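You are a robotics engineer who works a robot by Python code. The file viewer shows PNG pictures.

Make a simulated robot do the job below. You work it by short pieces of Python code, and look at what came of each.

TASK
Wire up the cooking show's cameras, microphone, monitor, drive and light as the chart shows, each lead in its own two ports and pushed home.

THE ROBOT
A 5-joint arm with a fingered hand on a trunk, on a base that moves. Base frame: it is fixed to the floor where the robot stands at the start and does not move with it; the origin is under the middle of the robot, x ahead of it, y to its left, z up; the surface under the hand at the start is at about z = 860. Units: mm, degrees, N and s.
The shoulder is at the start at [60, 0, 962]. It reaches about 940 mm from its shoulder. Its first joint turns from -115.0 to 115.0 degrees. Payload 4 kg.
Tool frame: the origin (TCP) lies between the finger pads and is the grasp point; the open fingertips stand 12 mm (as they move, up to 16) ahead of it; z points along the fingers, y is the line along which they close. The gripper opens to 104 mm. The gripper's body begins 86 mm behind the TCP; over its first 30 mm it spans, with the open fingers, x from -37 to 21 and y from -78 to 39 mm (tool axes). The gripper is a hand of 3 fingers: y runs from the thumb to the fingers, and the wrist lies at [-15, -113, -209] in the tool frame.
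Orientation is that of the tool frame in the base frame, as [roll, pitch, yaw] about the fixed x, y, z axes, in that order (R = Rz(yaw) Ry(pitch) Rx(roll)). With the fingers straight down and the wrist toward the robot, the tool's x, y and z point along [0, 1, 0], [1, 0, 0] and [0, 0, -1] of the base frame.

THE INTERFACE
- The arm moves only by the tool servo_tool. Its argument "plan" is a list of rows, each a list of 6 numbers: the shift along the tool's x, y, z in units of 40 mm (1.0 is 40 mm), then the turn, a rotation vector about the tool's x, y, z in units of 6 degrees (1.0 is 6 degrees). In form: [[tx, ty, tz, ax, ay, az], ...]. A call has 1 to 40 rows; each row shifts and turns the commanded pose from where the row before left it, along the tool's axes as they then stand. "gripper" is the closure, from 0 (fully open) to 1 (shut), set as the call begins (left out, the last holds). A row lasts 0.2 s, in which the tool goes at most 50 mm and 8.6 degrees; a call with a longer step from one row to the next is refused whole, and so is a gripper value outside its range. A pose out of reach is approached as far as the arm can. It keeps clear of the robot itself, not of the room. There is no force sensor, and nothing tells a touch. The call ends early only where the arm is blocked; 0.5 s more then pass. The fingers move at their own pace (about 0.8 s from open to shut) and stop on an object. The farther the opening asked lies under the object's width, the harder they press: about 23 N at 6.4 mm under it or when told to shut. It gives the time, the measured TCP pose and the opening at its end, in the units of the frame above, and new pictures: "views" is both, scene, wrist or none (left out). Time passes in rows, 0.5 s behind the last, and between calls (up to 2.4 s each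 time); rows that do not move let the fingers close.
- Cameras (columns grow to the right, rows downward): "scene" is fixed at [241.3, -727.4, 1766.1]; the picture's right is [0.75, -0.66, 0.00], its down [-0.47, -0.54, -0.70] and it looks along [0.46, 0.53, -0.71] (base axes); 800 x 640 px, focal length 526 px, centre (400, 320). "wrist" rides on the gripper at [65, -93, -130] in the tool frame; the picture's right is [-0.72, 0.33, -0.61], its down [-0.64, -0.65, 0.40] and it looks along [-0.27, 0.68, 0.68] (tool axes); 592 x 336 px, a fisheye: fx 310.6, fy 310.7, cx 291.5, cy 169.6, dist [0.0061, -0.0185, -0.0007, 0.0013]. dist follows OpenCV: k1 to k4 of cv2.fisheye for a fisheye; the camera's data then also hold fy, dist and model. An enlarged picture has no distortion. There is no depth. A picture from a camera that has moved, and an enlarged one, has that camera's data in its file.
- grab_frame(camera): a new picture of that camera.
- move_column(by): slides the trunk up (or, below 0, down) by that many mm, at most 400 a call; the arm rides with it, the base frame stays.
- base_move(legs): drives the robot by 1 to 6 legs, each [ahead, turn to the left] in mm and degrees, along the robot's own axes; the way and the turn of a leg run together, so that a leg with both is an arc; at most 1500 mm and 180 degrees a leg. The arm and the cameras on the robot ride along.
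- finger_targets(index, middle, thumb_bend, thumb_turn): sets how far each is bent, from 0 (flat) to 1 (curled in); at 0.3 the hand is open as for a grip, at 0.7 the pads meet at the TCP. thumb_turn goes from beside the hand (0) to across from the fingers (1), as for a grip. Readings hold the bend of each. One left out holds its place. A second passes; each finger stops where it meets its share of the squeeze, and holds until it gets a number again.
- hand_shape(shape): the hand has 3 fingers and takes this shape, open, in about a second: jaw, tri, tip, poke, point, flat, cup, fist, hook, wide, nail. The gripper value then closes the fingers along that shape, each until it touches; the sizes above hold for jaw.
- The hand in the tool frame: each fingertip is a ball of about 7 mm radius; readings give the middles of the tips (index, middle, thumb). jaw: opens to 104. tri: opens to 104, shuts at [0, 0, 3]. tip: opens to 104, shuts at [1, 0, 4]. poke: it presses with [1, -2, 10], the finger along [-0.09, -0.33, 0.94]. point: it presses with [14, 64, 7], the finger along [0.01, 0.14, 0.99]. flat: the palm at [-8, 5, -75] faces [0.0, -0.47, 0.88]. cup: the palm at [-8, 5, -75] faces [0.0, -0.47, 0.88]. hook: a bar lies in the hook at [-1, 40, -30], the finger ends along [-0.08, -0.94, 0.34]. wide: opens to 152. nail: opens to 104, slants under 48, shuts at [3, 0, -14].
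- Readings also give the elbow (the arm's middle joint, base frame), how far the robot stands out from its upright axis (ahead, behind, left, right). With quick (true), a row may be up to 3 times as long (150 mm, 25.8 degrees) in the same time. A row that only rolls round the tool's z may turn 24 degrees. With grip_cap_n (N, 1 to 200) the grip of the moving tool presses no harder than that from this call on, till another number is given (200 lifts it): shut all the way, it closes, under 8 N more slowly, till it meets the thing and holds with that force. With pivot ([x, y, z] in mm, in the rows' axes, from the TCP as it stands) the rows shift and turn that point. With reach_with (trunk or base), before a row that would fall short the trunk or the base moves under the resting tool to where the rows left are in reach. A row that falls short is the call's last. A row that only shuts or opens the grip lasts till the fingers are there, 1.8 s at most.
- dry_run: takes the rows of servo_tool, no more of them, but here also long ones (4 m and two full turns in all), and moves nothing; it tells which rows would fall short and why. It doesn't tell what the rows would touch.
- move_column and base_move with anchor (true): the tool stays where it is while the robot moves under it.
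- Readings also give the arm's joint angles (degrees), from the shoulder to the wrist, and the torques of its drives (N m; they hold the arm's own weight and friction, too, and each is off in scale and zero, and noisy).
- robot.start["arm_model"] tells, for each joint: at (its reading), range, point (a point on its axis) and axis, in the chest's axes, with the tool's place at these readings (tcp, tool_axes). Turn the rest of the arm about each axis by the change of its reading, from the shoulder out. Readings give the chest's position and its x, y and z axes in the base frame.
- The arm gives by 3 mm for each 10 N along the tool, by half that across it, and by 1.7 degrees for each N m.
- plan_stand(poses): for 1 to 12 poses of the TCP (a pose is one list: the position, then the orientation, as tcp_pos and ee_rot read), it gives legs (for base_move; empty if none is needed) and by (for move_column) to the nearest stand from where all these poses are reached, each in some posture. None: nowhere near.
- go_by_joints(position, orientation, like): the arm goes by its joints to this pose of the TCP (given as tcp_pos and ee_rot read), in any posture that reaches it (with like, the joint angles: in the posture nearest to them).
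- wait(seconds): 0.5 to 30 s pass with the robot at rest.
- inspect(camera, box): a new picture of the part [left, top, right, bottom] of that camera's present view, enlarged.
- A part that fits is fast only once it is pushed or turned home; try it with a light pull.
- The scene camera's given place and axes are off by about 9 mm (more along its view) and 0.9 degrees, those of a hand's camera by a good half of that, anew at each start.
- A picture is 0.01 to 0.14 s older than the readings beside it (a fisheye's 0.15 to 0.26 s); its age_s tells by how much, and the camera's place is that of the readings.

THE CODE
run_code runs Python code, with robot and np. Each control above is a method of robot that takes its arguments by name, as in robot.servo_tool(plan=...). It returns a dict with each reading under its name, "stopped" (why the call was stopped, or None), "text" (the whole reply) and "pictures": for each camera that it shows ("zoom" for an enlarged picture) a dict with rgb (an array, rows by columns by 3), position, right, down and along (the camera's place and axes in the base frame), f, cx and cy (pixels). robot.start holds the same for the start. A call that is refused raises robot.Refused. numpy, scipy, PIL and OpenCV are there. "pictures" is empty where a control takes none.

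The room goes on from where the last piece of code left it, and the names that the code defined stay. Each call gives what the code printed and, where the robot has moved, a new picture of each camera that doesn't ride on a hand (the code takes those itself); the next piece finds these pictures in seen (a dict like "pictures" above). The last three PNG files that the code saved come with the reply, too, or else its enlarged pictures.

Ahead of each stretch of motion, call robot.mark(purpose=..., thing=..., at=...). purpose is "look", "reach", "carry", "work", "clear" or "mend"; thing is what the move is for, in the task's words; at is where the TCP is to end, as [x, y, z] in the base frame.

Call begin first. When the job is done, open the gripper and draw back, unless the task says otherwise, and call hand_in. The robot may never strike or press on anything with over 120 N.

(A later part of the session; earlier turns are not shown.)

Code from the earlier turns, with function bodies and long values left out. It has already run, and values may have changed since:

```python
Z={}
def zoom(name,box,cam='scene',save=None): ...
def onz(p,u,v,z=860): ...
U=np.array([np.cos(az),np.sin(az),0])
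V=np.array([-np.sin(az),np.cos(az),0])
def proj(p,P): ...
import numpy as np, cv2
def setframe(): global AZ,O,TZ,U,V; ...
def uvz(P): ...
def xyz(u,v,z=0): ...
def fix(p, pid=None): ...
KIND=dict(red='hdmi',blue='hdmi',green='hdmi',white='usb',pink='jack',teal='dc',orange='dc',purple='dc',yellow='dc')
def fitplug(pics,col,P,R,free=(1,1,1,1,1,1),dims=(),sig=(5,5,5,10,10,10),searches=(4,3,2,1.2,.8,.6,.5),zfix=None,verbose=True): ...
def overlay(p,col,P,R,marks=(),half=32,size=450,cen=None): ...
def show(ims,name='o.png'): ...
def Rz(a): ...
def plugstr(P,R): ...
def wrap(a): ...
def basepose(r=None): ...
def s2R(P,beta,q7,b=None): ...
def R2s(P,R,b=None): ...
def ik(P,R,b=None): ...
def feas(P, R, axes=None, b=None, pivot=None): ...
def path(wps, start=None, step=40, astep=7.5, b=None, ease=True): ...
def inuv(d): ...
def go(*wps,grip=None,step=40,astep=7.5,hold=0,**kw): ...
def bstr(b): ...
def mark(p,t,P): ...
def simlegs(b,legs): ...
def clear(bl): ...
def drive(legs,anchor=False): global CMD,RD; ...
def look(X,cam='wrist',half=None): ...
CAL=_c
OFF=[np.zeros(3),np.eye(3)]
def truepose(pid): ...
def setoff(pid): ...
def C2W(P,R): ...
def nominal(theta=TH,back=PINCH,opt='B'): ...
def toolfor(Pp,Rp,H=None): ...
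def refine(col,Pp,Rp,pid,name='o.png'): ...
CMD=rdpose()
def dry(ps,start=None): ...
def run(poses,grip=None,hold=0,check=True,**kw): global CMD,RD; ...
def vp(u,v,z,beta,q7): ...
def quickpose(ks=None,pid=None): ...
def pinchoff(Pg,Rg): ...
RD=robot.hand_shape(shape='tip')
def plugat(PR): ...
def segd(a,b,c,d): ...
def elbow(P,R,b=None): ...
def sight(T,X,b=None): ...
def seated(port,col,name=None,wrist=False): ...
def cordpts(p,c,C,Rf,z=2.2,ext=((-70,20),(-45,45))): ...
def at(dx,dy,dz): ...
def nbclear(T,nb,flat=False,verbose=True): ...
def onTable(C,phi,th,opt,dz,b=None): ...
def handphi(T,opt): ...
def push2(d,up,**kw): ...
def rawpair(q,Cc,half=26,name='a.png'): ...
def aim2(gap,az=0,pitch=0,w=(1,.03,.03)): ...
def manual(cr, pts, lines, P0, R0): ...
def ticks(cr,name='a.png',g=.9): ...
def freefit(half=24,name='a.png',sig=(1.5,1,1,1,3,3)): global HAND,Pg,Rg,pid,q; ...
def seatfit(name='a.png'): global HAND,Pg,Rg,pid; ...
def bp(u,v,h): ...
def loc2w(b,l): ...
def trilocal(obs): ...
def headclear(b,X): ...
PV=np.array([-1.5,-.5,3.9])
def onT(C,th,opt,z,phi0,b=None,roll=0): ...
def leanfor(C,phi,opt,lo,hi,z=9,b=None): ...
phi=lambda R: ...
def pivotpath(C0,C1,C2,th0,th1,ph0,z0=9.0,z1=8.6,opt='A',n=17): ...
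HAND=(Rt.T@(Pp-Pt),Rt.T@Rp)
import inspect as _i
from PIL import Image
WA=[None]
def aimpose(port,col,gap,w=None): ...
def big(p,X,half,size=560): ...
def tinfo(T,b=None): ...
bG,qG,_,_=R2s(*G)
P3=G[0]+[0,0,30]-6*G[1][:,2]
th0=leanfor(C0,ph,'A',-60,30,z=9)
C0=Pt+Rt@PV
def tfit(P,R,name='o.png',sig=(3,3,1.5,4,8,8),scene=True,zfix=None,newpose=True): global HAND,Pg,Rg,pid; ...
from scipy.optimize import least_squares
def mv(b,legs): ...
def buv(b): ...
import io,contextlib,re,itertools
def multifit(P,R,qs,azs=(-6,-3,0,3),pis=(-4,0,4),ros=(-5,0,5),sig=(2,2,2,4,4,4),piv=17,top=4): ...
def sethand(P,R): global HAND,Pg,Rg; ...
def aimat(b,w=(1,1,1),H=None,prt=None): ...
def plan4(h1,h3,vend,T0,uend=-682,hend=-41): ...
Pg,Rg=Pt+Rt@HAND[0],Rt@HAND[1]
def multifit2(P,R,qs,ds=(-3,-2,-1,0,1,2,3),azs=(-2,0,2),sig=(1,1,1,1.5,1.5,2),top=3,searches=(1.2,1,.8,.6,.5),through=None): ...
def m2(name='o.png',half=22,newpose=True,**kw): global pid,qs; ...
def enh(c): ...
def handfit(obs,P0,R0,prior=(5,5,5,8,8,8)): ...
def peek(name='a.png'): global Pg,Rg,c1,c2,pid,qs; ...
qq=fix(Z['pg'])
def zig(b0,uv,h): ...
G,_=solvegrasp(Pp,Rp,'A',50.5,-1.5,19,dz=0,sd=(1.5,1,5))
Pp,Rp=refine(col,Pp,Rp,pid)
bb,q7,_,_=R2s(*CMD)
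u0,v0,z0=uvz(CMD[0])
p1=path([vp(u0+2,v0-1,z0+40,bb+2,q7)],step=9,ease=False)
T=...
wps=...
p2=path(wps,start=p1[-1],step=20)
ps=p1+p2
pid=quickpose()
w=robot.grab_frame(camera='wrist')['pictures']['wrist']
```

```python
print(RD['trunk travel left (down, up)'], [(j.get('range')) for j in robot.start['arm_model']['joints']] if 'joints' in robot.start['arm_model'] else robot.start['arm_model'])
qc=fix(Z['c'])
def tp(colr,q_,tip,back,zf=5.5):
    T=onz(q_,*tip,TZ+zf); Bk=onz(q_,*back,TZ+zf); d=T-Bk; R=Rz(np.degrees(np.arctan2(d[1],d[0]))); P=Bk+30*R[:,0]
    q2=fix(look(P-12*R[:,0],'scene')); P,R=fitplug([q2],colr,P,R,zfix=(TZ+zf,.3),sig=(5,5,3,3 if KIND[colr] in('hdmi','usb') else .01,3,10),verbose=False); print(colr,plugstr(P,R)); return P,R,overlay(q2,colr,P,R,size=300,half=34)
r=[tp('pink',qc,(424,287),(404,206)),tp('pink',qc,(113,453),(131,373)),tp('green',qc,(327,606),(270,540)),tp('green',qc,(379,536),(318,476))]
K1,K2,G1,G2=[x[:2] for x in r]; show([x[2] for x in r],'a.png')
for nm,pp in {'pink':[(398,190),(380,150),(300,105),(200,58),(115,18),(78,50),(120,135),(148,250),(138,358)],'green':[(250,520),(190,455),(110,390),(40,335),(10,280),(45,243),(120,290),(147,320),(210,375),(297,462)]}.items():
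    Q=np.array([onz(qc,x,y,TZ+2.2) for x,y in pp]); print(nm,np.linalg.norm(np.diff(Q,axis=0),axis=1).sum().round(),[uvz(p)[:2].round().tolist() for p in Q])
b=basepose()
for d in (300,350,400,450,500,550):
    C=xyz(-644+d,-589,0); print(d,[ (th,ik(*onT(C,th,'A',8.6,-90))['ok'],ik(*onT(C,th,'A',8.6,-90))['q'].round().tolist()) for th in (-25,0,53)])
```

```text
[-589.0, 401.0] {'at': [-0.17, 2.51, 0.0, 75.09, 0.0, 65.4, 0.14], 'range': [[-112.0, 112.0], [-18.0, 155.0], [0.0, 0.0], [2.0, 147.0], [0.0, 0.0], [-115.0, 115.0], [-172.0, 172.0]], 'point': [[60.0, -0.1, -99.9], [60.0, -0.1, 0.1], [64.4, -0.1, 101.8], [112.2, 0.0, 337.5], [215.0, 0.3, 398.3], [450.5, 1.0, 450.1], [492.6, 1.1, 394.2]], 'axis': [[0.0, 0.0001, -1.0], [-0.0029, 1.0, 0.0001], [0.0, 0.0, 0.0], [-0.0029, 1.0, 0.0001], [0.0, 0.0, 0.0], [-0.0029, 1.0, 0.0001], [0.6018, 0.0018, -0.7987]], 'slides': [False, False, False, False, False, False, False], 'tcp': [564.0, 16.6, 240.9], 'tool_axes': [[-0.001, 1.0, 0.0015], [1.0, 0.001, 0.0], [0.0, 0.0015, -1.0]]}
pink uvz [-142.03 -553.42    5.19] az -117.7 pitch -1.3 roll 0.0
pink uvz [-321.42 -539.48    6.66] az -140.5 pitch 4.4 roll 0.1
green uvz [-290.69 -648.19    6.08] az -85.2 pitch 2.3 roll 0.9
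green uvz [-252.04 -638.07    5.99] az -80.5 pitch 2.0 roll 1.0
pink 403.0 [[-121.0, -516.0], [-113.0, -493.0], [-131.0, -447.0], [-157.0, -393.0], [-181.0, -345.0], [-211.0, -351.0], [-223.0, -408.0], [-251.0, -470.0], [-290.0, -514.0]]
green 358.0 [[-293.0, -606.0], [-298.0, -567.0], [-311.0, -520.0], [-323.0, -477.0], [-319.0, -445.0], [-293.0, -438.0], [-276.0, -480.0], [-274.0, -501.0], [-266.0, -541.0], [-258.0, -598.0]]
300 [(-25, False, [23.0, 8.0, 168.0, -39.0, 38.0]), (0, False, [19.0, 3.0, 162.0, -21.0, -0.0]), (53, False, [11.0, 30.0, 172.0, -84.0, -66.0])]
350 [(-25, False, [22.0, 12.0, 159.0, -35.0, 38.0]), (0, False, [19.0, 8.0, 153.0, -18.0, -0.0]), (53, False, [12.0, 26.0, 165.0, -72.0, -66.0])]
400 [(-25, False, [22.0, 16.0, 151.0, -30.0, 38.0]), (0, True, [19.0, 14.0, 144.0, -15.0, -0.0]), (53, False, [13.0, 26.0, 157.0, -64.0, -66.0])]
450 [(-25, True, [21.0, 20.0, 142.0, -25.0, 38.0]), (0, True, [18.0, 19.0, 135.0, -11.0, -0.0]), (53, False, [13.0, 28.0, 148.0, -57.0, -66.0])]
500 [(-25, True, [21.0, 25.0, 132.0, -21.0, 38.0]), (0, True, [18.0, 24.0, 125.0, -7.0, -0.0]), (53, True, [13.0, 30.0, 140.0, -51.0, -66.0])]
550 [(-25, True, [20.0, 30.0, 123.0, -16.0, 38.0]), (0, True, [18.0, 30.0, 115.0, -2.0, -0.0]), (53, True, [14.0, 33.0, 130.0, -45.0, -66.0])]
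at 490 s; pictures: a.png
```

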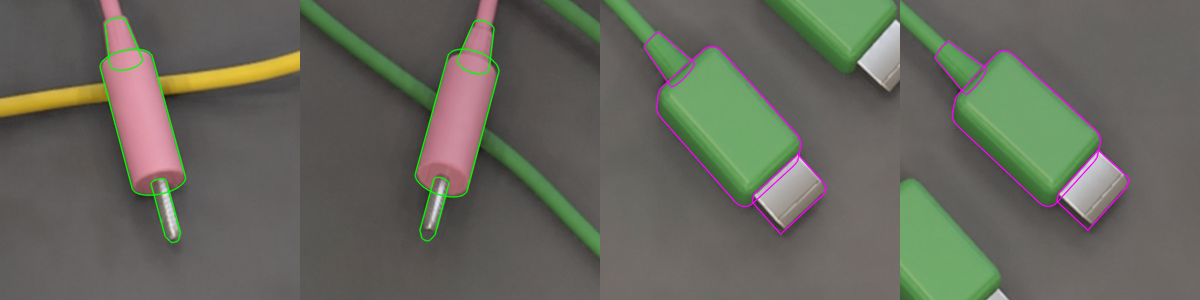

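```python
col='green'; port='mon_video'; b0=basepose()
def zig(b0,uv,h,a=0):
    hb=wrap(b0[2]-AZ)
    def mk(x): return [[-x[0],0],[0,h-a-hb],[x[1],a]]
    x=least_squares(lambda x:buv(mv(b0,mk(x)))-np.array(uv),[200,300]).x; return mk(x)
legs=zig(b0,(-681,-928),-41,a=14); print(legs); bs=simlegs(b0,legs); b1=bs[-1]; print(bstr(b1),clear(bs))
for Pa in (xyz(-290,-620,130),xyz(-260,-600,130)):
    Ta=(Pa,s2R(Pa,0,48,b1)); print([ (ik(*Ta,b=b)['ok'],ik(*Ta,b=b)['q'].round().tolist(),ik(*Ta,b=b)['D']) for b in bs[::len(bs)//7]+[b1]])
X=CAL['L'][port]; Te=toolfor(X,Rz(AZ),nominal(52,18,'A')); print(ik(*Te,b=b1),headclear(b1,X),sight(Te,X,b1))
```

```text
[[np.float64(-221.54732583339884), 0], [0, np.float64(-71.81698507420268)], [np.float64(346.30768354810937), 14]]
u -681 v -928 head -41.0 z 1076 36.909617383478746
[(True, [24.0, 8.0, 119.0, 53.0, -0.0], 417), (True, [20.0, 20.0, 102.0, 58.0, 4.0], 494), (True, [17.0, 33.0, 81.0, 65.0, 7.0], 575), (True, [-0.0, 41.0, 69.0, 70.0, 10.0], 615), (True, [-32.0, 42.0, 66.0, 72.0, 13.0], 623), (True, [-62.0, 47.0, 58.0, 75.0, 15.0], 644), (True, [-69.0, 35.0, 79.0, 66.0, 26.0], 583), (True, [-77.0, 27.0, 91.0, 62.0, 40.0], 538), (True, [-82.0, 24.0, 95.0, 60.0, 48.0], 523)]
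[(True, [21.0, 12.0, 114.0, 55.0, 3.0], 443), (True, [17.0, 24.0, 95.0, 60.0, 7.0], 522), (True, [15.0, 39.0, 72.0, 69.0, 10.0], 605), (True, [-2.0, 47.0, 57.0, 75.0, 12.0], 645), (True, [-33.0, 49.0, 53.0, 77.0, 15.0], 654), (True, [-64.0, 56.0, 42.0, 82.0, 16.0], 675), (True, [-70.0, 41.0, 68.0, 71.0, 28.0], 616), (True, [-77.0, 33.0, 82.0, 65.0, 41.0], 572), (True, [-81.0, 30.0, 86.0, 63.0, 48.0], 557)]
{'ok': True, 'q': array([-88.03,  71.94,  41.82,   5.74, -63.19]), 'D': 675, 'beta': np.float64(60.5), 'eps': np.float64(-2.88)} 0 -4
at 490 s; pictures: none, as the robot has not moved
```

```python
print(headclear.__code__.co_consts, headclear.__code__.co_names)
for h in (-50,-41,-30,-20,-10,0,15,30):
    sh=np.array([-636,-962.]); uv=sh-60*np.array([np.cos(np.radians(h)),np.sin(np.radians(h))]); b=bp(*uv,h); b2=b.copy(); b2[3]-=100
    print(h,uv.round(),round(clear([b])),headclear(b,X),headclear(b,G1[0]),'| lower',headclear(b2,X),ik(*Te,b=b2)['q'].round(),ik(*Te,b=b)['D'])
```

```text
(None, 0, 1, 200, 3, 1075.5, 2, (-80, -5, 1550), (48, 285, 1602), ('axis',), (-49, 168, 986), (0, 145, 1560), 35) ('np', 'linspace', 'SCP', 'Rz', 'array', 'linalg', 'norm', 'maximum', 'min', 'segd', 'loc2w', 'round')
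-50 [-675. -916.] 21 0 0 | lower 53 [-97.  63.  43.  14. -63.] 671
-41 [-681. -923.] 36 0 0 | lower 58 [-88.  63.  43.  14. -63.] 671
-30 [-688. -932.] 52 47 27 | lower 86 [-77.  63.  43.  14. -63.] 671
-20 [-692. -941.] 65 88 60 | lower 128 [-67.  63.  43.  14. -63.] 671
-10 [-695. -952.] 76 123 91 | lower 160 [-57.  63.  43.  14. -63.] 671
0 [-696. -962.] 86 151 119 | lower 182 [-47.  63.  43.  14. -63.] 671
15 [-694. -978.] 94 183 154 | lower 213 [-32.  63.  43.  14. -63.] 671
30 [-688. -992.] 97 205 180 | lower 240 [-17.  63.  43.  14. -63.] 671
at 490 s; pictures: none, as the robot has not moved
```

```python
def zig2(b0,uv,h,h1,a):
    hb=wrap(b0[2]-AZ)
    def mk(x): return [[-x[0],0],[0,h1-hb],[x[1],a],[0,h-h1-a]]
    x=least_squares(lambda x:buv(mv(b0,mk(x)))-np.array(uv),[200,300]).x; return [l for l in mk(x) if abs(l[0])+abs(l[1])>.5]
legs=zig2(b0,(-688,-938),-20,-66,14); print(legs); bs=simlegs(b0,legs); b1=bs[-1]; print(bstr(b1),clear(bs))
Pa=xyz(-292,-622,125); Ta=(Pa,s2R(Pa,0,48,b1)); ks=[ik(*Ta,b=b) for b in bs]; print(all(k['ok'] for k in ks),max(k['D'] for k in ks),min(k['q'][0] for k in ks))
ps=path([vp(-200,-540,330,35,-30),Ta],step=40); print([ik(*T)['ok'] for T in ps], [ik(*T)['q'][1].round() for T in ps])
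if all(k['ok'] for k in ks) and all(ik(*T)['ok'] for T in ps):
    mark('reach','green lead, first plug',G1[0])
    run(ps,grip=.715,grip_cap_n=200)
    drive(legs,anchor=True)
```

```text
[[np.float64(-165.06172573014112), 0], [0, np.float64(-82.81698507420268)], [np.float64(331.04922779201587), 14], [0, 32]]
u -688 v -938 head -20.0 z 1076 38.94337549655311
True 596 -93.23398234293347
[True, True, True, True, True, True, True, True, True, True, True, True, True, True, True, True, True] [np.float64(-15.0), np.float64(-15.0), np.float64(-14.0), np.float64(-14.0), np.float64(-13.0), np.float64(-12.0), np.float64(-11.0), np.float64(-10.0), np.float64(-8.0), np.float64(-7.0), np.float64(-6.0), np.float64(-4.0), np.float64(-2.0), np.float64(1.0), np.float64(4.0), np.float64(7.0), np.float64(8.0)]
t 494.2 tcp uvz [-292.29 -623.31  125.53] err [-0.29 -1.31  0.53] [ 0.11 -0.13 -0.09] late [0.52 0.44 0.2 ] w 30.6 
t 521.6 planned u -688 v -938 head -20.0 z 1076 | got u -684 v -945 head -20.4 z 1075 | clear 39 tcp [-288.98 -627.1   125.74] 
 tool moved (array([ 2.23, -5.49,  0.74]), array([-0.06,  0.01, -0.24]))
at 522 s; pictures: scene
```

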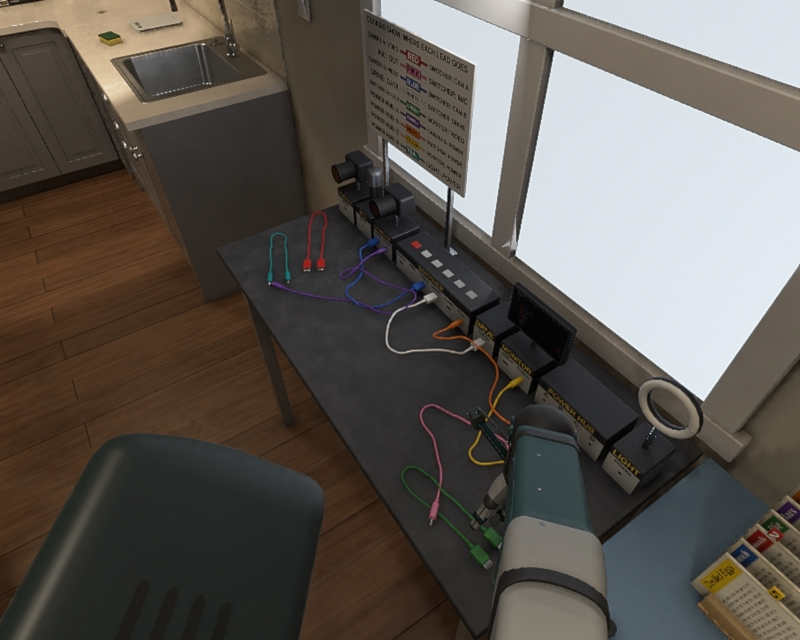

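```python
OFF[0]*=0; OFF[1]=np.eye(3)
Pp=xyz(*uvz(G1[0])[:2],5.5); Rp=Rz(AZ-85.2); ph=phi(Rp)
C0=Pp-17*Rp[:,0]; th0=leanfor(C0,ph,'A',-60,30,z=9); G=onT(C0,th0,'A',8.0,ph); bG,qG,_,_=R2s(*G); print(th0,tinfo(G))
P3=G[0]+[0,0,24]-6*G[1][:,2]
go((P3,s2R(P3,bG,qG)),step=25,grip=.725,hold=2)
pid=quickpose(); Pp,Rp=refine(col,Pp,Rp,pid); pinchoff(Pp,Rp)
```

```text
Traceback (most recent call last):
  File "code283", line 3, in <module>
    C0=Pp-17*Rp[:,0]; th0=leanfor(C0,ph,'A',-60,30,z=9); G=onT(C0,th0,'A',8.0,ph); bG,qG,_,_=R2s(*G); print(th0,tinfo(G))
                          ~~~~~~~^^^^^^^^^^^^^^^^^^^^^^
  File "code213", line 3, in leanfor
    return brentq(lambda th:wrap(handphi(onT(C,th,opt,z,phi,b),opt)-phi),lo,hi)
ValueError: f(a) and f(b) must have different signs
at 522 s; pictures: none, as the robot has not moved
```

```python
for th in (-60,-50,-45,-40,-35,-30,-20,0,20,40,53):
    T=onT(C0,th,'A',8.0,ph); print(th,round(handphi(T,'A'),1),tinfo(T))
```

```text
-60 -99.0 tcp [-292. -634.   11.] D 278 ok False q [-60.  38. 145. -70.  71.] beta 66 cam [-397. -699.  132.]
-50 -95.4 tcp [-292. -633.   12.] D 282 ok True q [-60.  31. 145. -55.  63.] beta 59 cam [-391. -683.  144.]
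-45 -93.1 tcp [-292. -633.   12.] D 288 ok True q [-60.  29. 144. -48.  59.] beta 56 cam [-388. -675.  149.]
-40 -90.3 tcp [-292. -633.   12.] D 296 ok True q [-61.  26. 142. -41.  54.] beta 52 cam [-386. -667.  153.]
-35 -86.9 tcp [-292. -632.   12.] D 305 ok True q [-61.  25. 141. -34.  49.] beta 49 cam [-384. -660.  155.]
-30 -83.0 tcp [-292. -632.   12.] D 315 ok True q [-61.  23. 139. -28.  44.] beta 46 cam [-384. -653.  157.]
-20 -73.3 tcp [-292. -631.   12.] D 335 ok True q [-61.  22. 135. -18.  31.] beta 41 cam [-386. -643.  156.]
0 -46.8 tcp [-293. -630.   12.] D 361 ok True q [-64.  22. 130.  -9.  -0.] beta 37 cam [-405. -648.  142.]
20 -19.7 tcp [-295. -630.   11.] D 347 ok True q [-66.  22. 133. -16. -31.] beta 41 cam [-425. -683.  112.]
40 172.6 tcp [-289. -632.   10.] D 643 ok True q [-63.  63.  58. 111. 126.] beta -52 cam [-145. -556.   69.]
53 178.1 tcp [-288. -632.    9.] D 672 ok False q [-62.  74.  44. 124. 114.] beta -61 cam [-143. -543.   37.]
at 522 s; pictures: none, as the robot has not moved
```

```python
th0=leanfor(C0,ph,'A',-50,0,z=9); G=onT(C0,th0,'A',8.0,ph); bG,qG,_,_=R2s(*G); print(th0,tinfo(G))
P3=G[0]+[0,0,24]-6*G[1][:,2]
go((P3,s2R(P3,bG,qG)),step=25,grip=.725,hold=2)
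pid=quickpose(); Pp,Rp=refine(col,Pp,Rp,pid); pinchoff(Pp,Rp)
```

```text
-32.66007000308058 tcp [-292. -632.   12.] D 309 ok True q [-61.  24. 140. -31.  47.] beta 48 cam [-384. -656.  156.]
t 523.7 tcp uvz [-293.37 -632.94   41.66] err [-2.1   2.33  0.52] [-0.11 -0.05  0.21] late [ 0.03  3.03 -0.67] w 29.3 
 pose 158 9 ports, dp [ 0.23 -3.06  1.05 -0.   -0.09  0.03] max res 0.3
 fit green n [47, 32] inl [47, 30] med [0.02, 0.09] d [-0.31  0.63 -2.35 -0.66 -1.48 -0.19] sd [0.09 0.21 0.38 1.82 1.25 0.71]
  green uvz [-290.13 -647.82    3.54] az -85.4 pitch 1.5 roll -0.7
 tips (back, y, above axis) [[14.4, 19.6, 37.9], [13.2, -23.7, 36.5]]
at 524 s; pictures: scene, o.png
```

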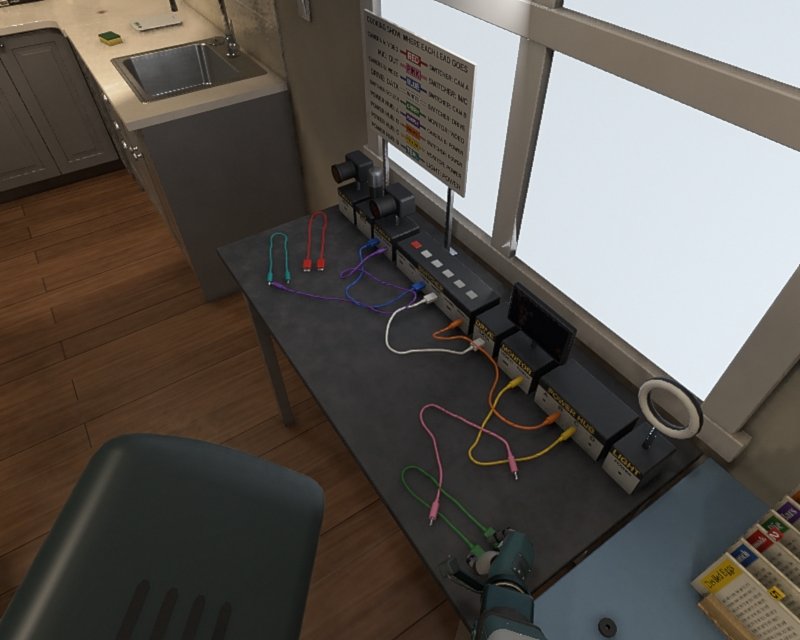

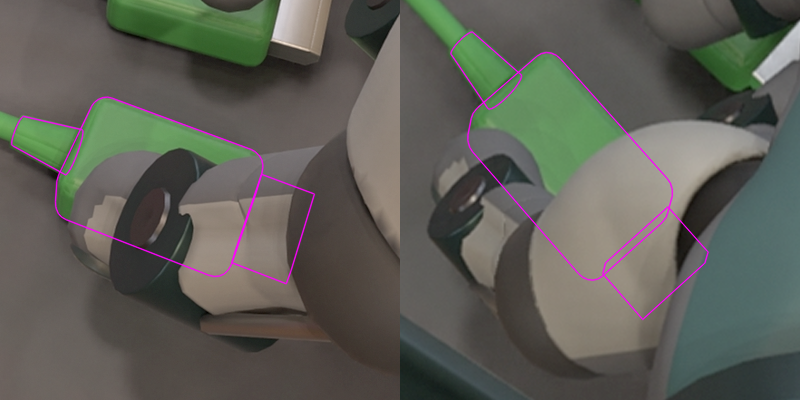

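```python
setoff(pid); OFF[0]*=.7
Pp=xyz(-290.4,-648,5.4); Rp=Rz(AZ-85.3); ph=phi(Rp)
C0=Pp-16.5*Rp[:,0]-.8*Rp[:,1]; th0=leanfor(C0,ph,'A',-50,0,z=9); G=onT(C0,th0,'A',7.8,ph)
go(G,step=12,hold=2)
run([G],grip=1,grip_cap_n=5,hold=1)
tfit(Pp,Rp,zfix=(TZ+5.2,.5))
```

```text
off [-1.42 -0.66  1.56] [-0.12 -0.12  0.24]
t 525.0 tcp uvz [-290.26 -632.3    13.2 ] err [ 0.73 -0.36  2.4 ] [-0.01 -0.12  0.04] late [ 0.3  -1.61  0.26] w 29.4 
t 525.9 tcp uvz [-289.81 -630.14   12.84] err [1.17 1.81 2.04] [ 0.16 -0.17  0.08] late [ 0.54  1.23 -0.8 ] w 12.2 
 pose 159 3 ports, dp [-0.23 -1.34  0.21 -0.05 -0.01 -0.08] max res 0.2
 fit green n [49, 43] inl [48, 39] med [0.04, 0.1] d [-0.27  1.39 -0.65 -1.77  0.56  2.7 ] sd [0.08 0.16 0.32 2.77 1.16 0.75]
uvz [-288.34 -647.54    4.59] az -82.6 pitch -0.6 roll -1.8  in hand: lean -32.1 yaw 2.7 [-18.1   0.2  -1.6] pinch [-290.4  -630.69    8.96]
 tips (back, y, above axis) [[18.6, 13.4, 4.4], [18.0, -18.0, 6.0]]
at 526 s; pictures: scene, o.png
```

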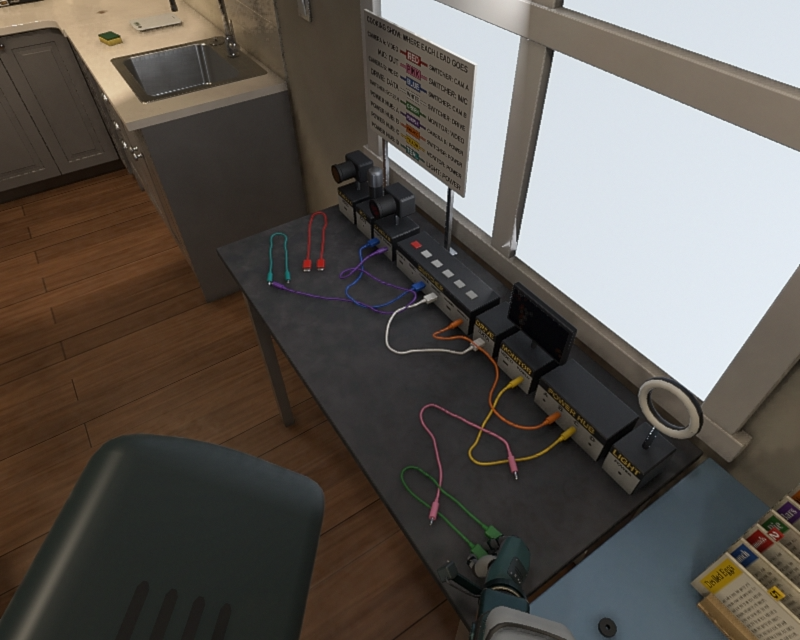

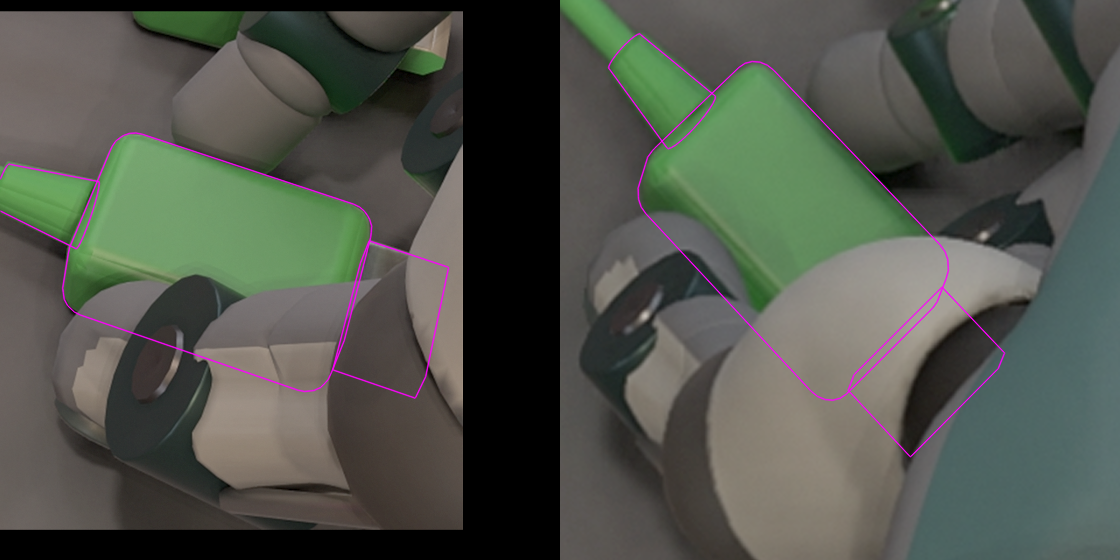

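```python
setoff(pid); OFF[0][2]*=.5
Pt,Rt=truepose(pid); C0=Pt+Rt@PV; C0[2]=TZ
C1=xyz(-294,-627,0); C2=xyz(-297,-620,0)
ps=pivotpath(C0,C1,C2,th0,54,ph,z0=7.3,z1=8.2,n=20)
print([ik(*T)['ok'] for T in ps]); print(tinfo(ps[-1]),handphi(ps[-1],'A')); print(dry(ps))
mark('carry','green lead, turn first plug toward the ports',ps[-1][0])
run(ps,grip_cap_n=3.5,hold=1)
Pt,Rt=C2W(*CMD); Rq=Rz(AZ+handphi(CMD,'A')-10); Pq=Pt+Rt@PV+18*Rq[:,0]; Pq[2]=TZ+5
pid=quickpose(); qs=[fix(look(Pq-14*Rq[:,0],half=50),pid),fix(look(Pq-10*U,'scene'))]
P_,R_=multifit2(Pq,Rq,qs,azs=(-6,0,6),sig=(3,3,2,4,5,5),searches=(3,2,1.5,1,.8,.6,.5)); sethand(P_,R_)
show([overlay(q_,col,Pg,Rg,size=560,half=30) for q_ in qs],'o.png')
```

```text
off [1.15 0.45 2.26] [ 0.09 -0.2   0.  ]
[True, True, True, True, True, True, True, True, True, True, True, True, True, True, True, True, True, True, True, True]
tcp [-302. -620.    8.] D 289 ok True q [-70.  30. 143. -55. -66.] beta 62 cam [-433. -731.   34.] 6.8340362209482635
every row is in reach
t 530.5 tcp uvz [-303.29 -621.73    8.83] err [-1.08 -1.3   0.68] [ 0.19 -0.15 -0.08] late [-0.34 -1.52 -1.11] w 13.1 
 pose 160 1 ports, dp [ 0.04 -0.02 -0.11 -0.03  0.01 -0.01] max res 0.0
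   n [50, 59] inl [41, 57] med [0.12, 0.07] uvz [-279.17 -623.93    5.88] az -0.3 pitch 1.9 roll -1.1
   n [50, 60] inl [40, 57] med [0.09, 0.07] uvz [-279.17 -623.96    5.91] az -0.4 pitch 2.0 roll -1.2
   n [50, 59] inl [40, 57] med [0.11, 0.07] uvz [-279.18 -623.96    5.91] az -0.4 pitch 2.0 roll -1.2
uvz [-279.17 -623.93    5.88] az -0.3 pitch 1.9 roll -1.1  in hand: lean 52.0 yaw -7.1 [-11.6  -5.   20.8]
 tips (back, y, above axis) [[21.8, 17.9, 0.7], [20.1, -13.1, 1.9]]
at 531 s; pictures: scene, o.png
```

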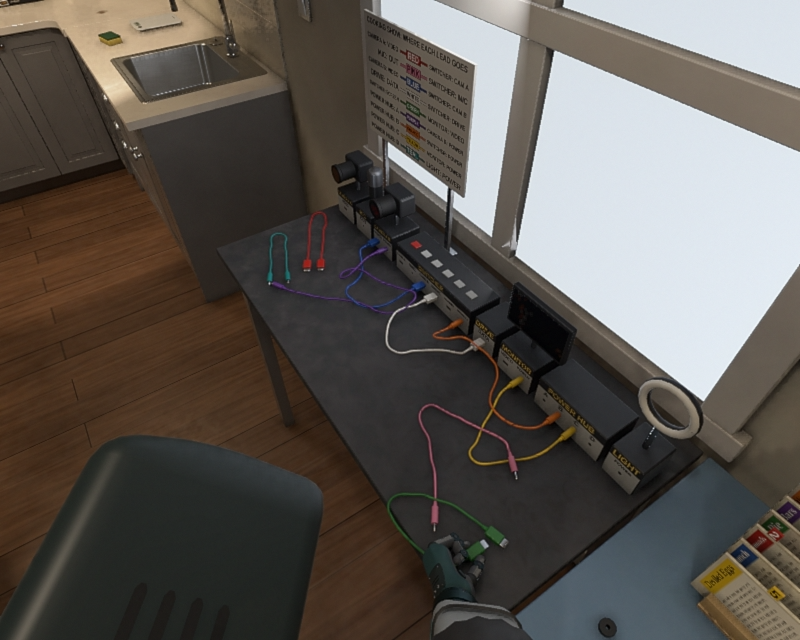

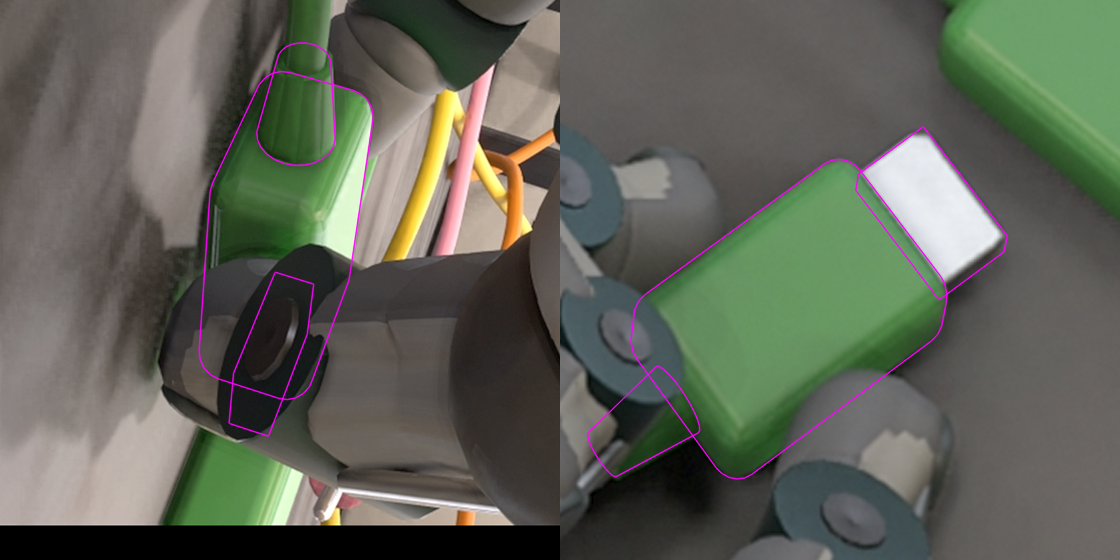

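```python
run([feas(CMD[0]+[0,0,2.5],CMD[1],axes=[[0,0,1]],pivot=PV)],grip=1,grip_cap_n=200,hold=2)
OFF[0]*=0; OFF[1]=np.eye(3)
bb,q7,_,_=R2s(*CMD); u0,v0,z0=uvz(CMD[0]); X=CAL['L'][port]
mark('carry','green lead, first plug to monitor VIDEO',X-40*U)
Tp=aimpose(port,col,70,(1,1,1)); b2,q2,_,_=R2s(*Tp); up,vp_,zp=uvz(Tp[0])
wps=[vp(u0,v0+6,z0+45,bb,q7),vp(-285,-570,190,bb-3,q7),vp(-190,-450,175,b2,q2),vp(up,vp_,zp+52,b2,q2)]
ps=path(wps,step=32); print([ik(*T)['ok'] for T in ps])
run(ps,hold=2)
pid=quickpose(); Pt,Rt=truepose(pid); Pq,Rq=Pt+Rt@HAND[0],Rt@HAND[1]; qs=[fix(look(Pq-14*Rq[:,0],half=50),pid),fix(look(Pq-10*U,'scene'))]
P_,R_=multifit2(Pq,Rq,qs,azs=(-3,0,3,6),sig=(2,2,2,3,3,3),searches=(2,1.5,1,.8,.6,.5)); sethand(P_,R_)
show([overlay(q_,col,Pg,Rg,size=500,half=30) for q_ in qs],'o.png')
wz=robot.inspect(camera='wrist',box=[130,100,366,336])['pictures']['zoom']; zoom('b',[440,320,560,416])
im=Image.new('RGB',(1440,640)); im.paste(Image.fromarray(wz['rgb']).resize((640,640)),(0,0)); im.paste(Image.fromarray(Z['b']['rgb']),(640,0)); im.save('b.png'); print(wz['rgb'].shape)
```

```text
t 531.6 tcp uvz [-302.69 -618.78   10.87] err [-0.48  1.66  0.22] [ 0.26 -0.03  0.01] late [-1.47  1.48 -0.77] w 12.4 
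 aim uvz [ -79.01 -361.58   31.26] az -0.3 pitch 0.1 roll -0.1 610
[True, True, True, True, True, True, True, True, True, True, True, True, True, True, True, True, True]
t 535.6 tcp uvz [-103.03 -357.81   83.15] err [-0.04  1.68 -3.73] [-0.17  0.09  0.13] late [ 0.24  0.68 -1.28] w 13.5 
 pose 161 5 ports, dp [ 0.97 -1.06  0.68 -0.06 -0.03 -0.05] max res 0.5
   n [50, 31] inl [47, 31] med [0.05, 0.04] uvz [ -78.66 -357.58   81.18] az 4.0 pitch 3.2 roll -1.0
   n [50, 31] inl [47, 31] med [0.06, 0.04] uvz [ -78.67 -357.62   81.21] az 3.9 pitch 3.3 roll -1.0
   n [50, 31] inl [47, 31] med [0.06, 0.04] uvz [ -78.66 -357.63   81.22] az 3.9 pitch 3.3 roll -1.0
uvz [ -78.66 -357.58   81.18] az 4.0 pitch 3.2 roll -1.0  in hand: lean 48.9 yaw -2.8 [-12.2  -1.7  20. ]
 tips (back, y, above axis) [[20.5, 13.1, 1.6], [20.9, -14.5, 2.3]]
(592, 592, 3)
at 536 s; pictures: scene, o.png, b.png
```

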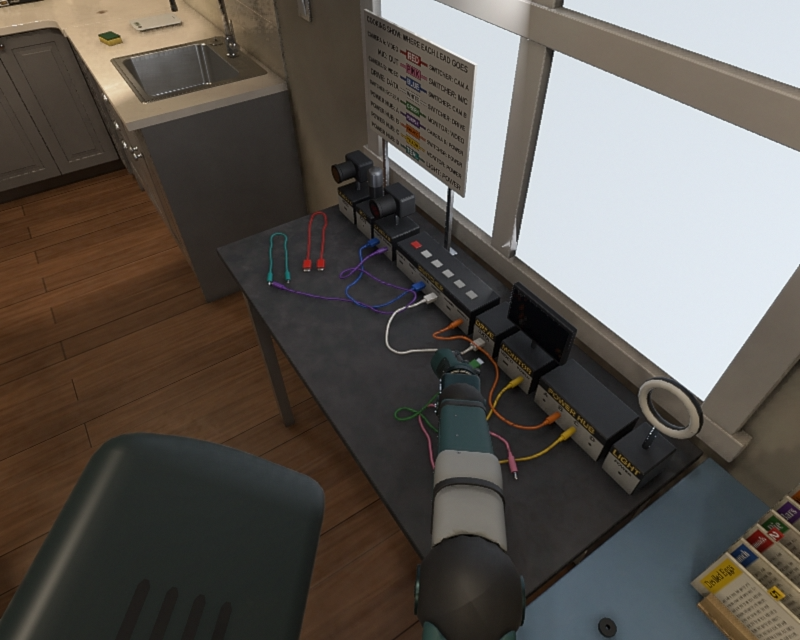

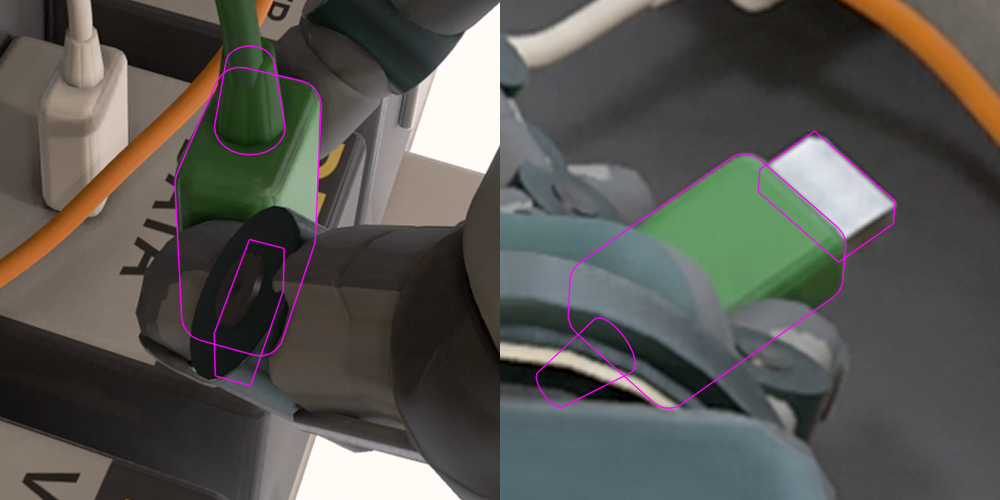

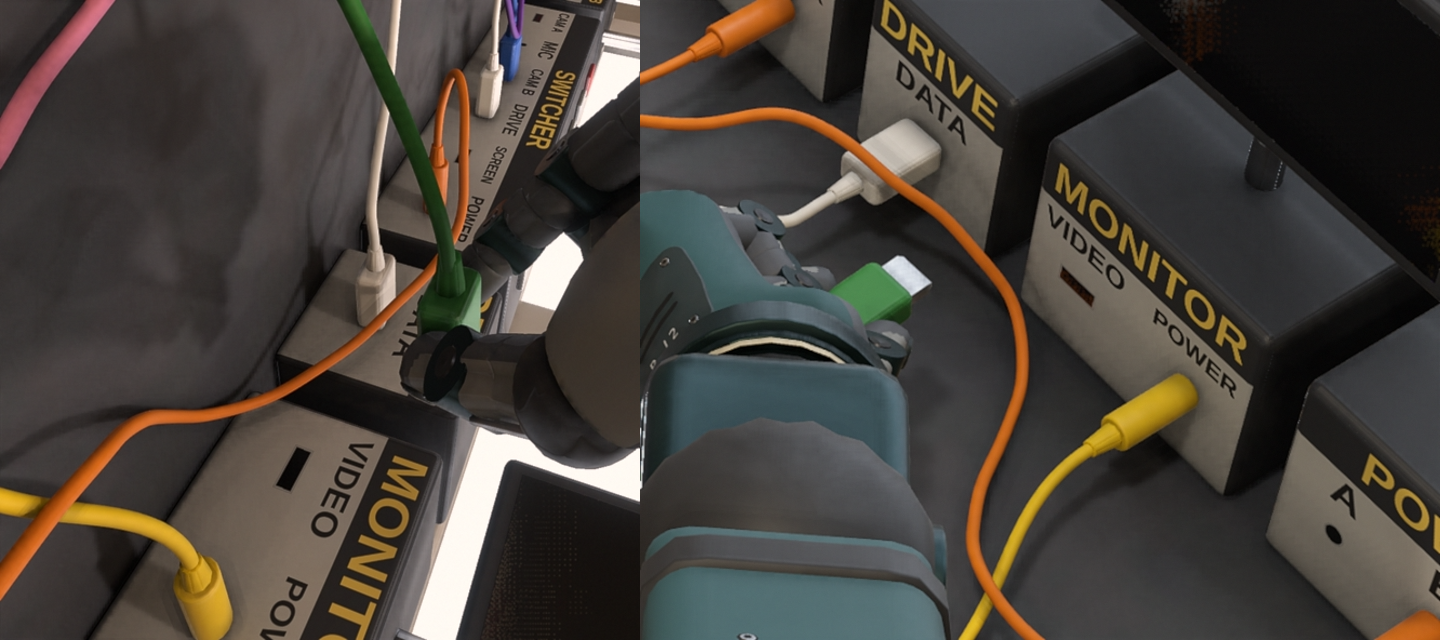

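```python
qw=fix(wz,pid); qb=fix(Z['b'])
wc=np.array([(462,230),(440,262),(400,300),(350,345),(290,385),(240,408),(190,416),(140,420),(100,455),(60,505),(20,565)])*592/640
def curve3(qw,wc,qb,spts):
    out=[]
    for x,y in spts:
        best=None
        for z in np.arange(0,90,.5):
            P=onz(qb,x,y,TZ+z); p=np.array(proj(qw,P)[:2]); d=min(np.linalg.norm(p-(a+np.clip((p-a)@(b-a)/((b-a)@(b-a)),0,1)*(b-a))) for a,b in zip(wc[:-1],wc[1:]))
            if best is None or d<best[0]: best=(d,P)
        out.append(uvz(best[1]).round().tolist()+[round(best[0],1)])
    return out
print(curve3(qw,wc,qb,[(240,168),(300,212),(350,270),(380,330),(378,400),(350,460),(333,520),(350,590)]))
```

```text
[[-30.0, -298.0, 48.0, np.float64(0.0)], [-18.0, -315.0, 34.0, np.float64(0.3)], [-12.0, -335.0, 20.0, np.float64(0.1)], [-12.0, -352.0, 8.0, np.float64(0.3)], [-26.0, -370.0, 0.0, np.float64(0.0)], [-54.0, -387.0, 8.0, np.float64(0.1)], [-77.0, -405.0, 15.0, np.float64(0.4)], [-95.0, -431.0, 24.0, np.float64(0.0)]]
at 536 s; pictures: none, as the robot has not moved
```

```python
WA[0]=(1,1.2,.9); w_=WA[0]
OFF[0]*=0; OFF[1]=np.eye(3); OFF[0]+=.9*U-.2*V+[0,0,-.3]
T1=aimpose(port,col,22); T1=(T1[0]+[0,0,8],T1[1]); T2=aimpose(port,col,8); T3=aimpose(port,col,2.8)
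go(T1,T2,step=20); run([T3],hold=3)
e=m2()
```

```text
aim uvz [ -31.01 -361.57   31.23] az -0.3 pitch 0.3 roll -0.2 645
 aim uvz [ -17.01 -361.5    31.18] az -0.8 pitch 0.6 roll -0.4 655
 aim uvz [ -11.81 -361.48   31.16] az -0.9 pitch 0.7 roll -0.5 658
t 537.3 tcp uvz [ -41.59 -360.43   32.58] err [-0.56  0.11 -2.62] [ 0.21  0.12 -0.2 ] late [-0.61 -1.27 -0.95] w 11.4 
t 538.1 tcp uvz [ -36.67 -358.98   33.98] err [-0.84  1.46 -1.14] [ 0.07 -0.09  0.18] late [-0.79  0.42  0.05] w 11.4 
 pose 162 2 ports, dp [ 1.76 -1.15  1.1  -0.09  0.   -0.  ] max res 4.8
   n [51, 24] inl [44, 20] med [0.1, 0.18] uvz [ -13.04 -362.06   32.09] az 0.5 pitch 1.0 roll -2.0
   n [51, 23] inl [46, 17] med [0.1, 0.16] uvz [ -12.89 -362.1    32.08] az 0.1 pitch 1.1 roll -1.9
   n [50, 25] inl [48, 16] med [0.1, 0.18] uvz [ -12.7  -362.41   32.29] az -1.3 pitch 1.6 roll -2.6
uvz [ -13.04 -362.06   32.09] az 0.5 pitch 1.0 roll -2.0  in hand: lean 48.8 yaw -1.6 [-11.7  -3.1  18.4]
 tips (back, y, above axis) [[19.6, 16.0, 0.8], [18.5, -13.3, 1.2]]
TIP [-4.03 -0.36  0.97] [-0.32, -19.6, 1.24, -5.3, 0.08, -0.68, -0.12]
at 538 s; pictures: scene, o.png
```

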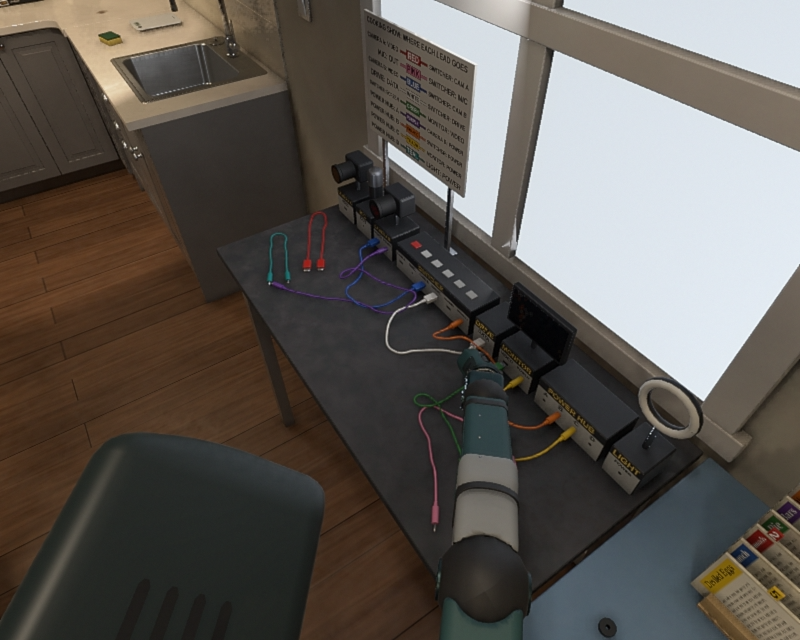

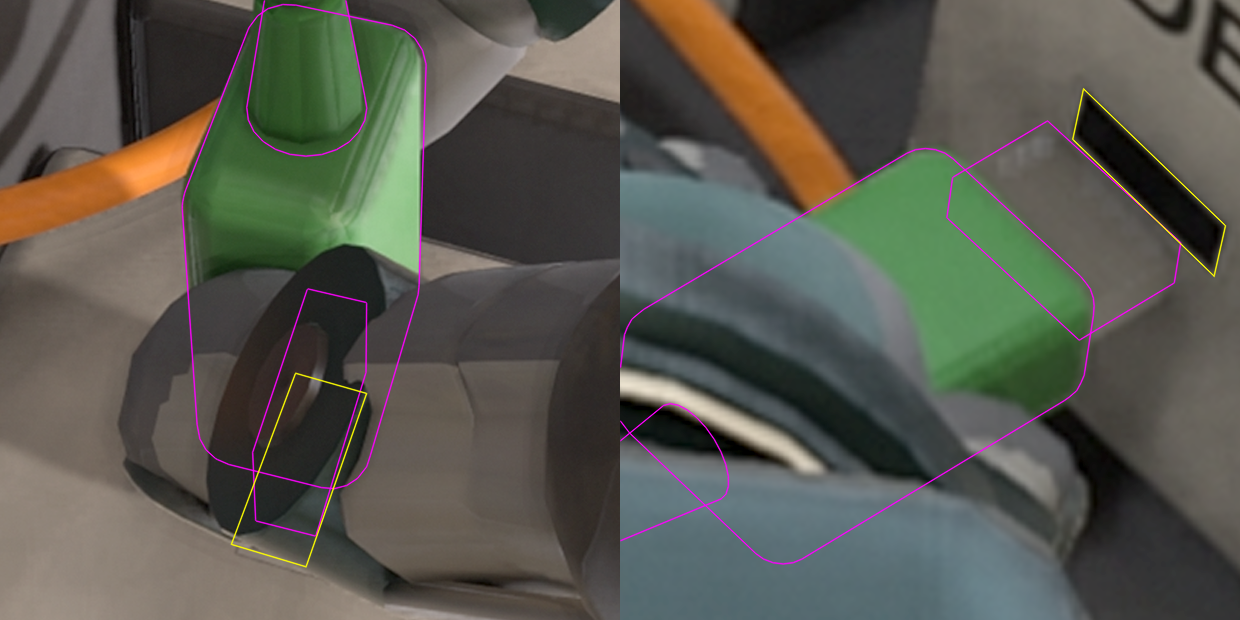

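```python
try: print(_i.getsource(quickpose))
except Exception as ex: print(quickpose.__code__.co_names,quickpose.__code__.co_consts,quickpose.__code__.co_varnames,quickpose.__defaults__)
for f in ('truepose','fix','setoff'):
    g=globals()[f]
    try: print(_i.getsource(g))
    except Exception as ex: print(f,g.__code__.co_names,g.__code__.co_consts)
print(CAL.keys())
w=robot.grab_frame(camera='wrist')['pictures']['wrist']
Image.fromarray(w['rgb']).resize((1184,672)).save('w.png')
```

```text
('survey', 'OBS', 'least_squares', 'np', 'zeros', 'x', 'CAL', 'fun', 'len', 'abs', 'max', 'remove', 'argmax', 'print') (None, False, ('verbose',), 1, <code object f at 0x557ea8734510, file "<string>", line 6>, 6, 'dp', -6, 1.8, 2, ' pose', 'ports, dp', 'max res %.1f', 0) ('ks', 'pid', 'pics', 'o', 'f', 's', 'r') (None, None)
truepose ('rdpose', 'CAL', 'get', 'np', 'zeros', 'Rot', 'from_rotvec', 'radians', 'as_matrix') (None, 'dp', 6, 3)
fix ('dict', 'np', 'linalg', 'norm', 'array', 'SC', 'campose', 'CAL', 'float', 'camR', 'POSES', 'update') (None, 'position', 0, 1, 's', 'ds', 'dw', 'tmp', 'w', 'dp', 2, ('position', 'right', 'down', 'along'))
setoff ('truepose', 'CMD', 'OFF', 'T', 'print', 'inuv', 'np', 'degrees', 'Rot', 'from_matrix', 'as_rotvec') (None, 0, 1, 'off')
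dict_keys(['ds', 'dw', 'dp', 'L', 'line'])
at 538 s; pictures: w.png
```

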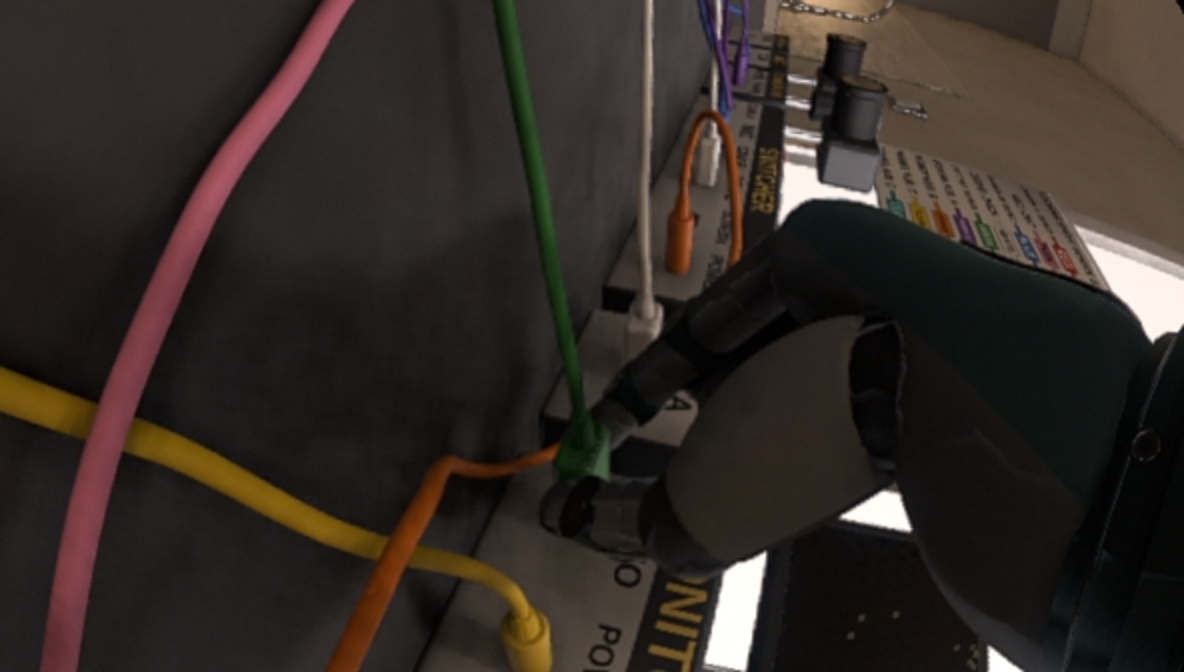

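```python
import cv2
def projN(p,Ps):
    d=Ps-np.array(p['position']); z=d@np.array(p['along']); return np.stack([p['cx']+p['f']*(d@np.array(p['right']))/z,p['cy']+p['f']*(d@np.array(p['down']))/z],-1)
print(proj(qb,X),projN(qb,X))
O0=xyz(0,0,0); ZU=np.array([0,0,1.])
def rect(p,v0,z0,hv,hz,res=.15,u0=0):
    vs=v0-np.arange(-hv,hv+1e-6,res); zs=z0-np.arange(-hz,hz+1e-6,res)
    Ps=O0+u0*U+vs[None,:,None]*V+zs[:,None,None]*ZU; xy=projN(p,Ps).astype(np.float32)
    g=cv2.cvtColor(np.asarray(p['rgb']),cv2.COLOR_RGB2GRAY).astype(np.float32); H,W=g.shape
    ok=(xy[...,0]>1)&(xy[...,0]<W-2)&(xy[...,1]>1)&(xy[...,1]<H-2)
    return cv2.remap(g,xy[...,0],xy[...,1],cv2.INTER_LINEAR),ok
def hp(a): a=np.log(a+12); return cv2.GaussianBlur(a,(0,0),1.6)-cv2.GaussianBlur(a,(0,0),12)
REFS={}
def refpic(v0):
    k=int(round(v0/40))
    new=fix(look(xyz(0,k*40,48),'scene')); REFS.setdefault(k,[]).append(new); REFS[k]=REFS[k][:1]+REFS[k][1:][-2:]; return REFS[k]
def panelpose(vc=None,span=120,verbose=True,dbg=None):
    f=io.StringIO()
    with contextlib.redirect_stdout(f): p_=quickpose()
    dq=np.array(CAL['dp'].get(p_,np.zeros(6))); CAL['dp'][p_]=np.zeros(6)
    vc=uvz(CAL['L'][port])[1] if vc is None else vc; obs_=[]; ims=[]
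    for k in range(int(round((vc-span*.6)/40)),int(round((vc+span)/40))+1):
        raw=look(xyz(0,k*40,50),half=34)
        if raw is None: continue
        wq=fix(raw,p_); refs=refpic(k*40)
        for v0 in k*40+np.arange(-15,16,10):
            for z0 in (32,44,60):
                a,ok=rect(wq,v0,z0,10,9)
                if ok[20:-20,20:-20].mean()<1: continue
                A=hp(a); best=None
                for rq in refs:
                    b_,ok2=rect(rq,v0,z0,10,9)
                    if not ok2.all(): continue
                    B=hp(b_)[24:-24,24:-24]
                    if B.std()<.07: continue
                    gy,gx=np.gradient(B); ev=np.linalg.eigvalsh([[(gx*gx).sum(),(gx*gy).sum()],[(gx*gy).sum(),(gy*gy).sum()]])
                    if ev[0]<.15*ev[1]: continue
                    m=cv2.matchTemplate(A,B,cv2.TM_CCOEFF_NORMED); iy,ix=np.unravel_index(m.argmax(),m.shape)
                    if 0<iy<m.shape[0]-1 and 0<ix<m.shape[1]-1 and (best is None or m[iy,ix]>best[0]):
                        sx=ix+.5*(m[iy,ix-1]-m[iy,ix+1])/(m[iy,ix-1]-2*m[iy,ix]+m[iy,ix+1]); sy=iy+.5*(m[iy-1,ix]-m[iy+1,ix])/(m[iy-1,ix]-2*m[iy,ix]+m[iy+1,ix]); best=(m[iy,ix],sx,sy)
                if best and best[0]>.82:
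                    dv=-(best[1]-24)*.15; dz=-(best[2]-24)*.15; obs_.append((raw,xyz(0,v0,z0),projN(wq,xyz(0,v0+dv,z0+dz)),(v0,z0,round(float(best[0]),2),round(dv,2),round(dz,2))))
    def fr(x):
        CAL['dp'][p_]=x; r=[]
        for raw,Pw_,px,_ in obs_:
            q_=fix(raw,p_); r+=list((projN(q_,Pw_)-px)*np.linalg.norm(Pw_-q_['position'])/q_['f']/.2)
        return np.r_[r,x/np.array([1.5,1.5,1.5,.12,.12,.12])]
    s=least_squares(fr,np.zeros(6),loss='soft_l1'); r=fr(s.x); 
    if dbg: print([o[3] for o in obs_],r[:-6].round(1))
    if verbose: print(' panel pose',p_,len(obs_),'patches, dp',inuv(s.x[:3]),s.x[3:].round(2),'rms %.2f'%(np.sqrt(np.mean(r[:-6]**2))*.2 if obs_ else 0),'| ports:',f.getvalue().strip())
    if len(obs_)<2: CAL['dp'][p_]=dq
    return p_
pid=panelpose(dbg=True)
e=m2(newpose=False)
```

```text
[436.93 286.8 ] [436.93 286.8 ]
[(np.int64(-395), 44, 0.97, np.float64(1.79), np.float64(-1.03)), (np.int64(-395), 60, 0.96, np.float64(1.76), np.float64(-0.99)), (np.int64(-385), 60, 0.95, np.float64(1.7), np.float64(-0.89)), (np.int64(-375), 60, 0.85, np.float64(1.59), np.float64(-0.9))] [ 0.2  0.5  0.1  0.4 -0.3 -0.2 -0.1 -0.8]
 panel pose 163 4 patches, dp [ 0.13 -1.67  0.93] [-0.02 -0.    0.  ] rms 0.08 | ports: pose 163 2 ports, dp [ 1.76 -1.15  1.12 -0.09  0.   -0.  ] max res 4.8
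   n [50, 24] inl [50, 19] med [0.06, 0.16] uvz [ -12.93 -362.16   31.95] az -1.7 pitch 2.2 roll -2.4
   n [50, 23] inl [50, 19] med [0.07, 0.17] uvz [ -12.79 -362.14   31.91] az -2.0 pitch 2.2 roll -2.3
   n [50, 24] inl [50, 18] med [0.07, 0.13] uvz [ -12.89 -362.06   31.91] az -1.5 pitch 2.1 roll -2.4
uvz [ -12.93 -362.16   31.95] az -1.7 pitch 2.2 roll -2.4  in hand: lean 47.5 yaw -3.8 [-13.   -2.5  19.9]
 tips (back, y, above axis) [[22.0, 15.4, 1.3], [19.8, -13.9, 1.7]]
TIP [-3.93 -0.81  1.03] [-0.32, -19.6, 1.24, -5.3, 0.08, -0.68, -0.12]
at 538 s; pictures: o.png
```

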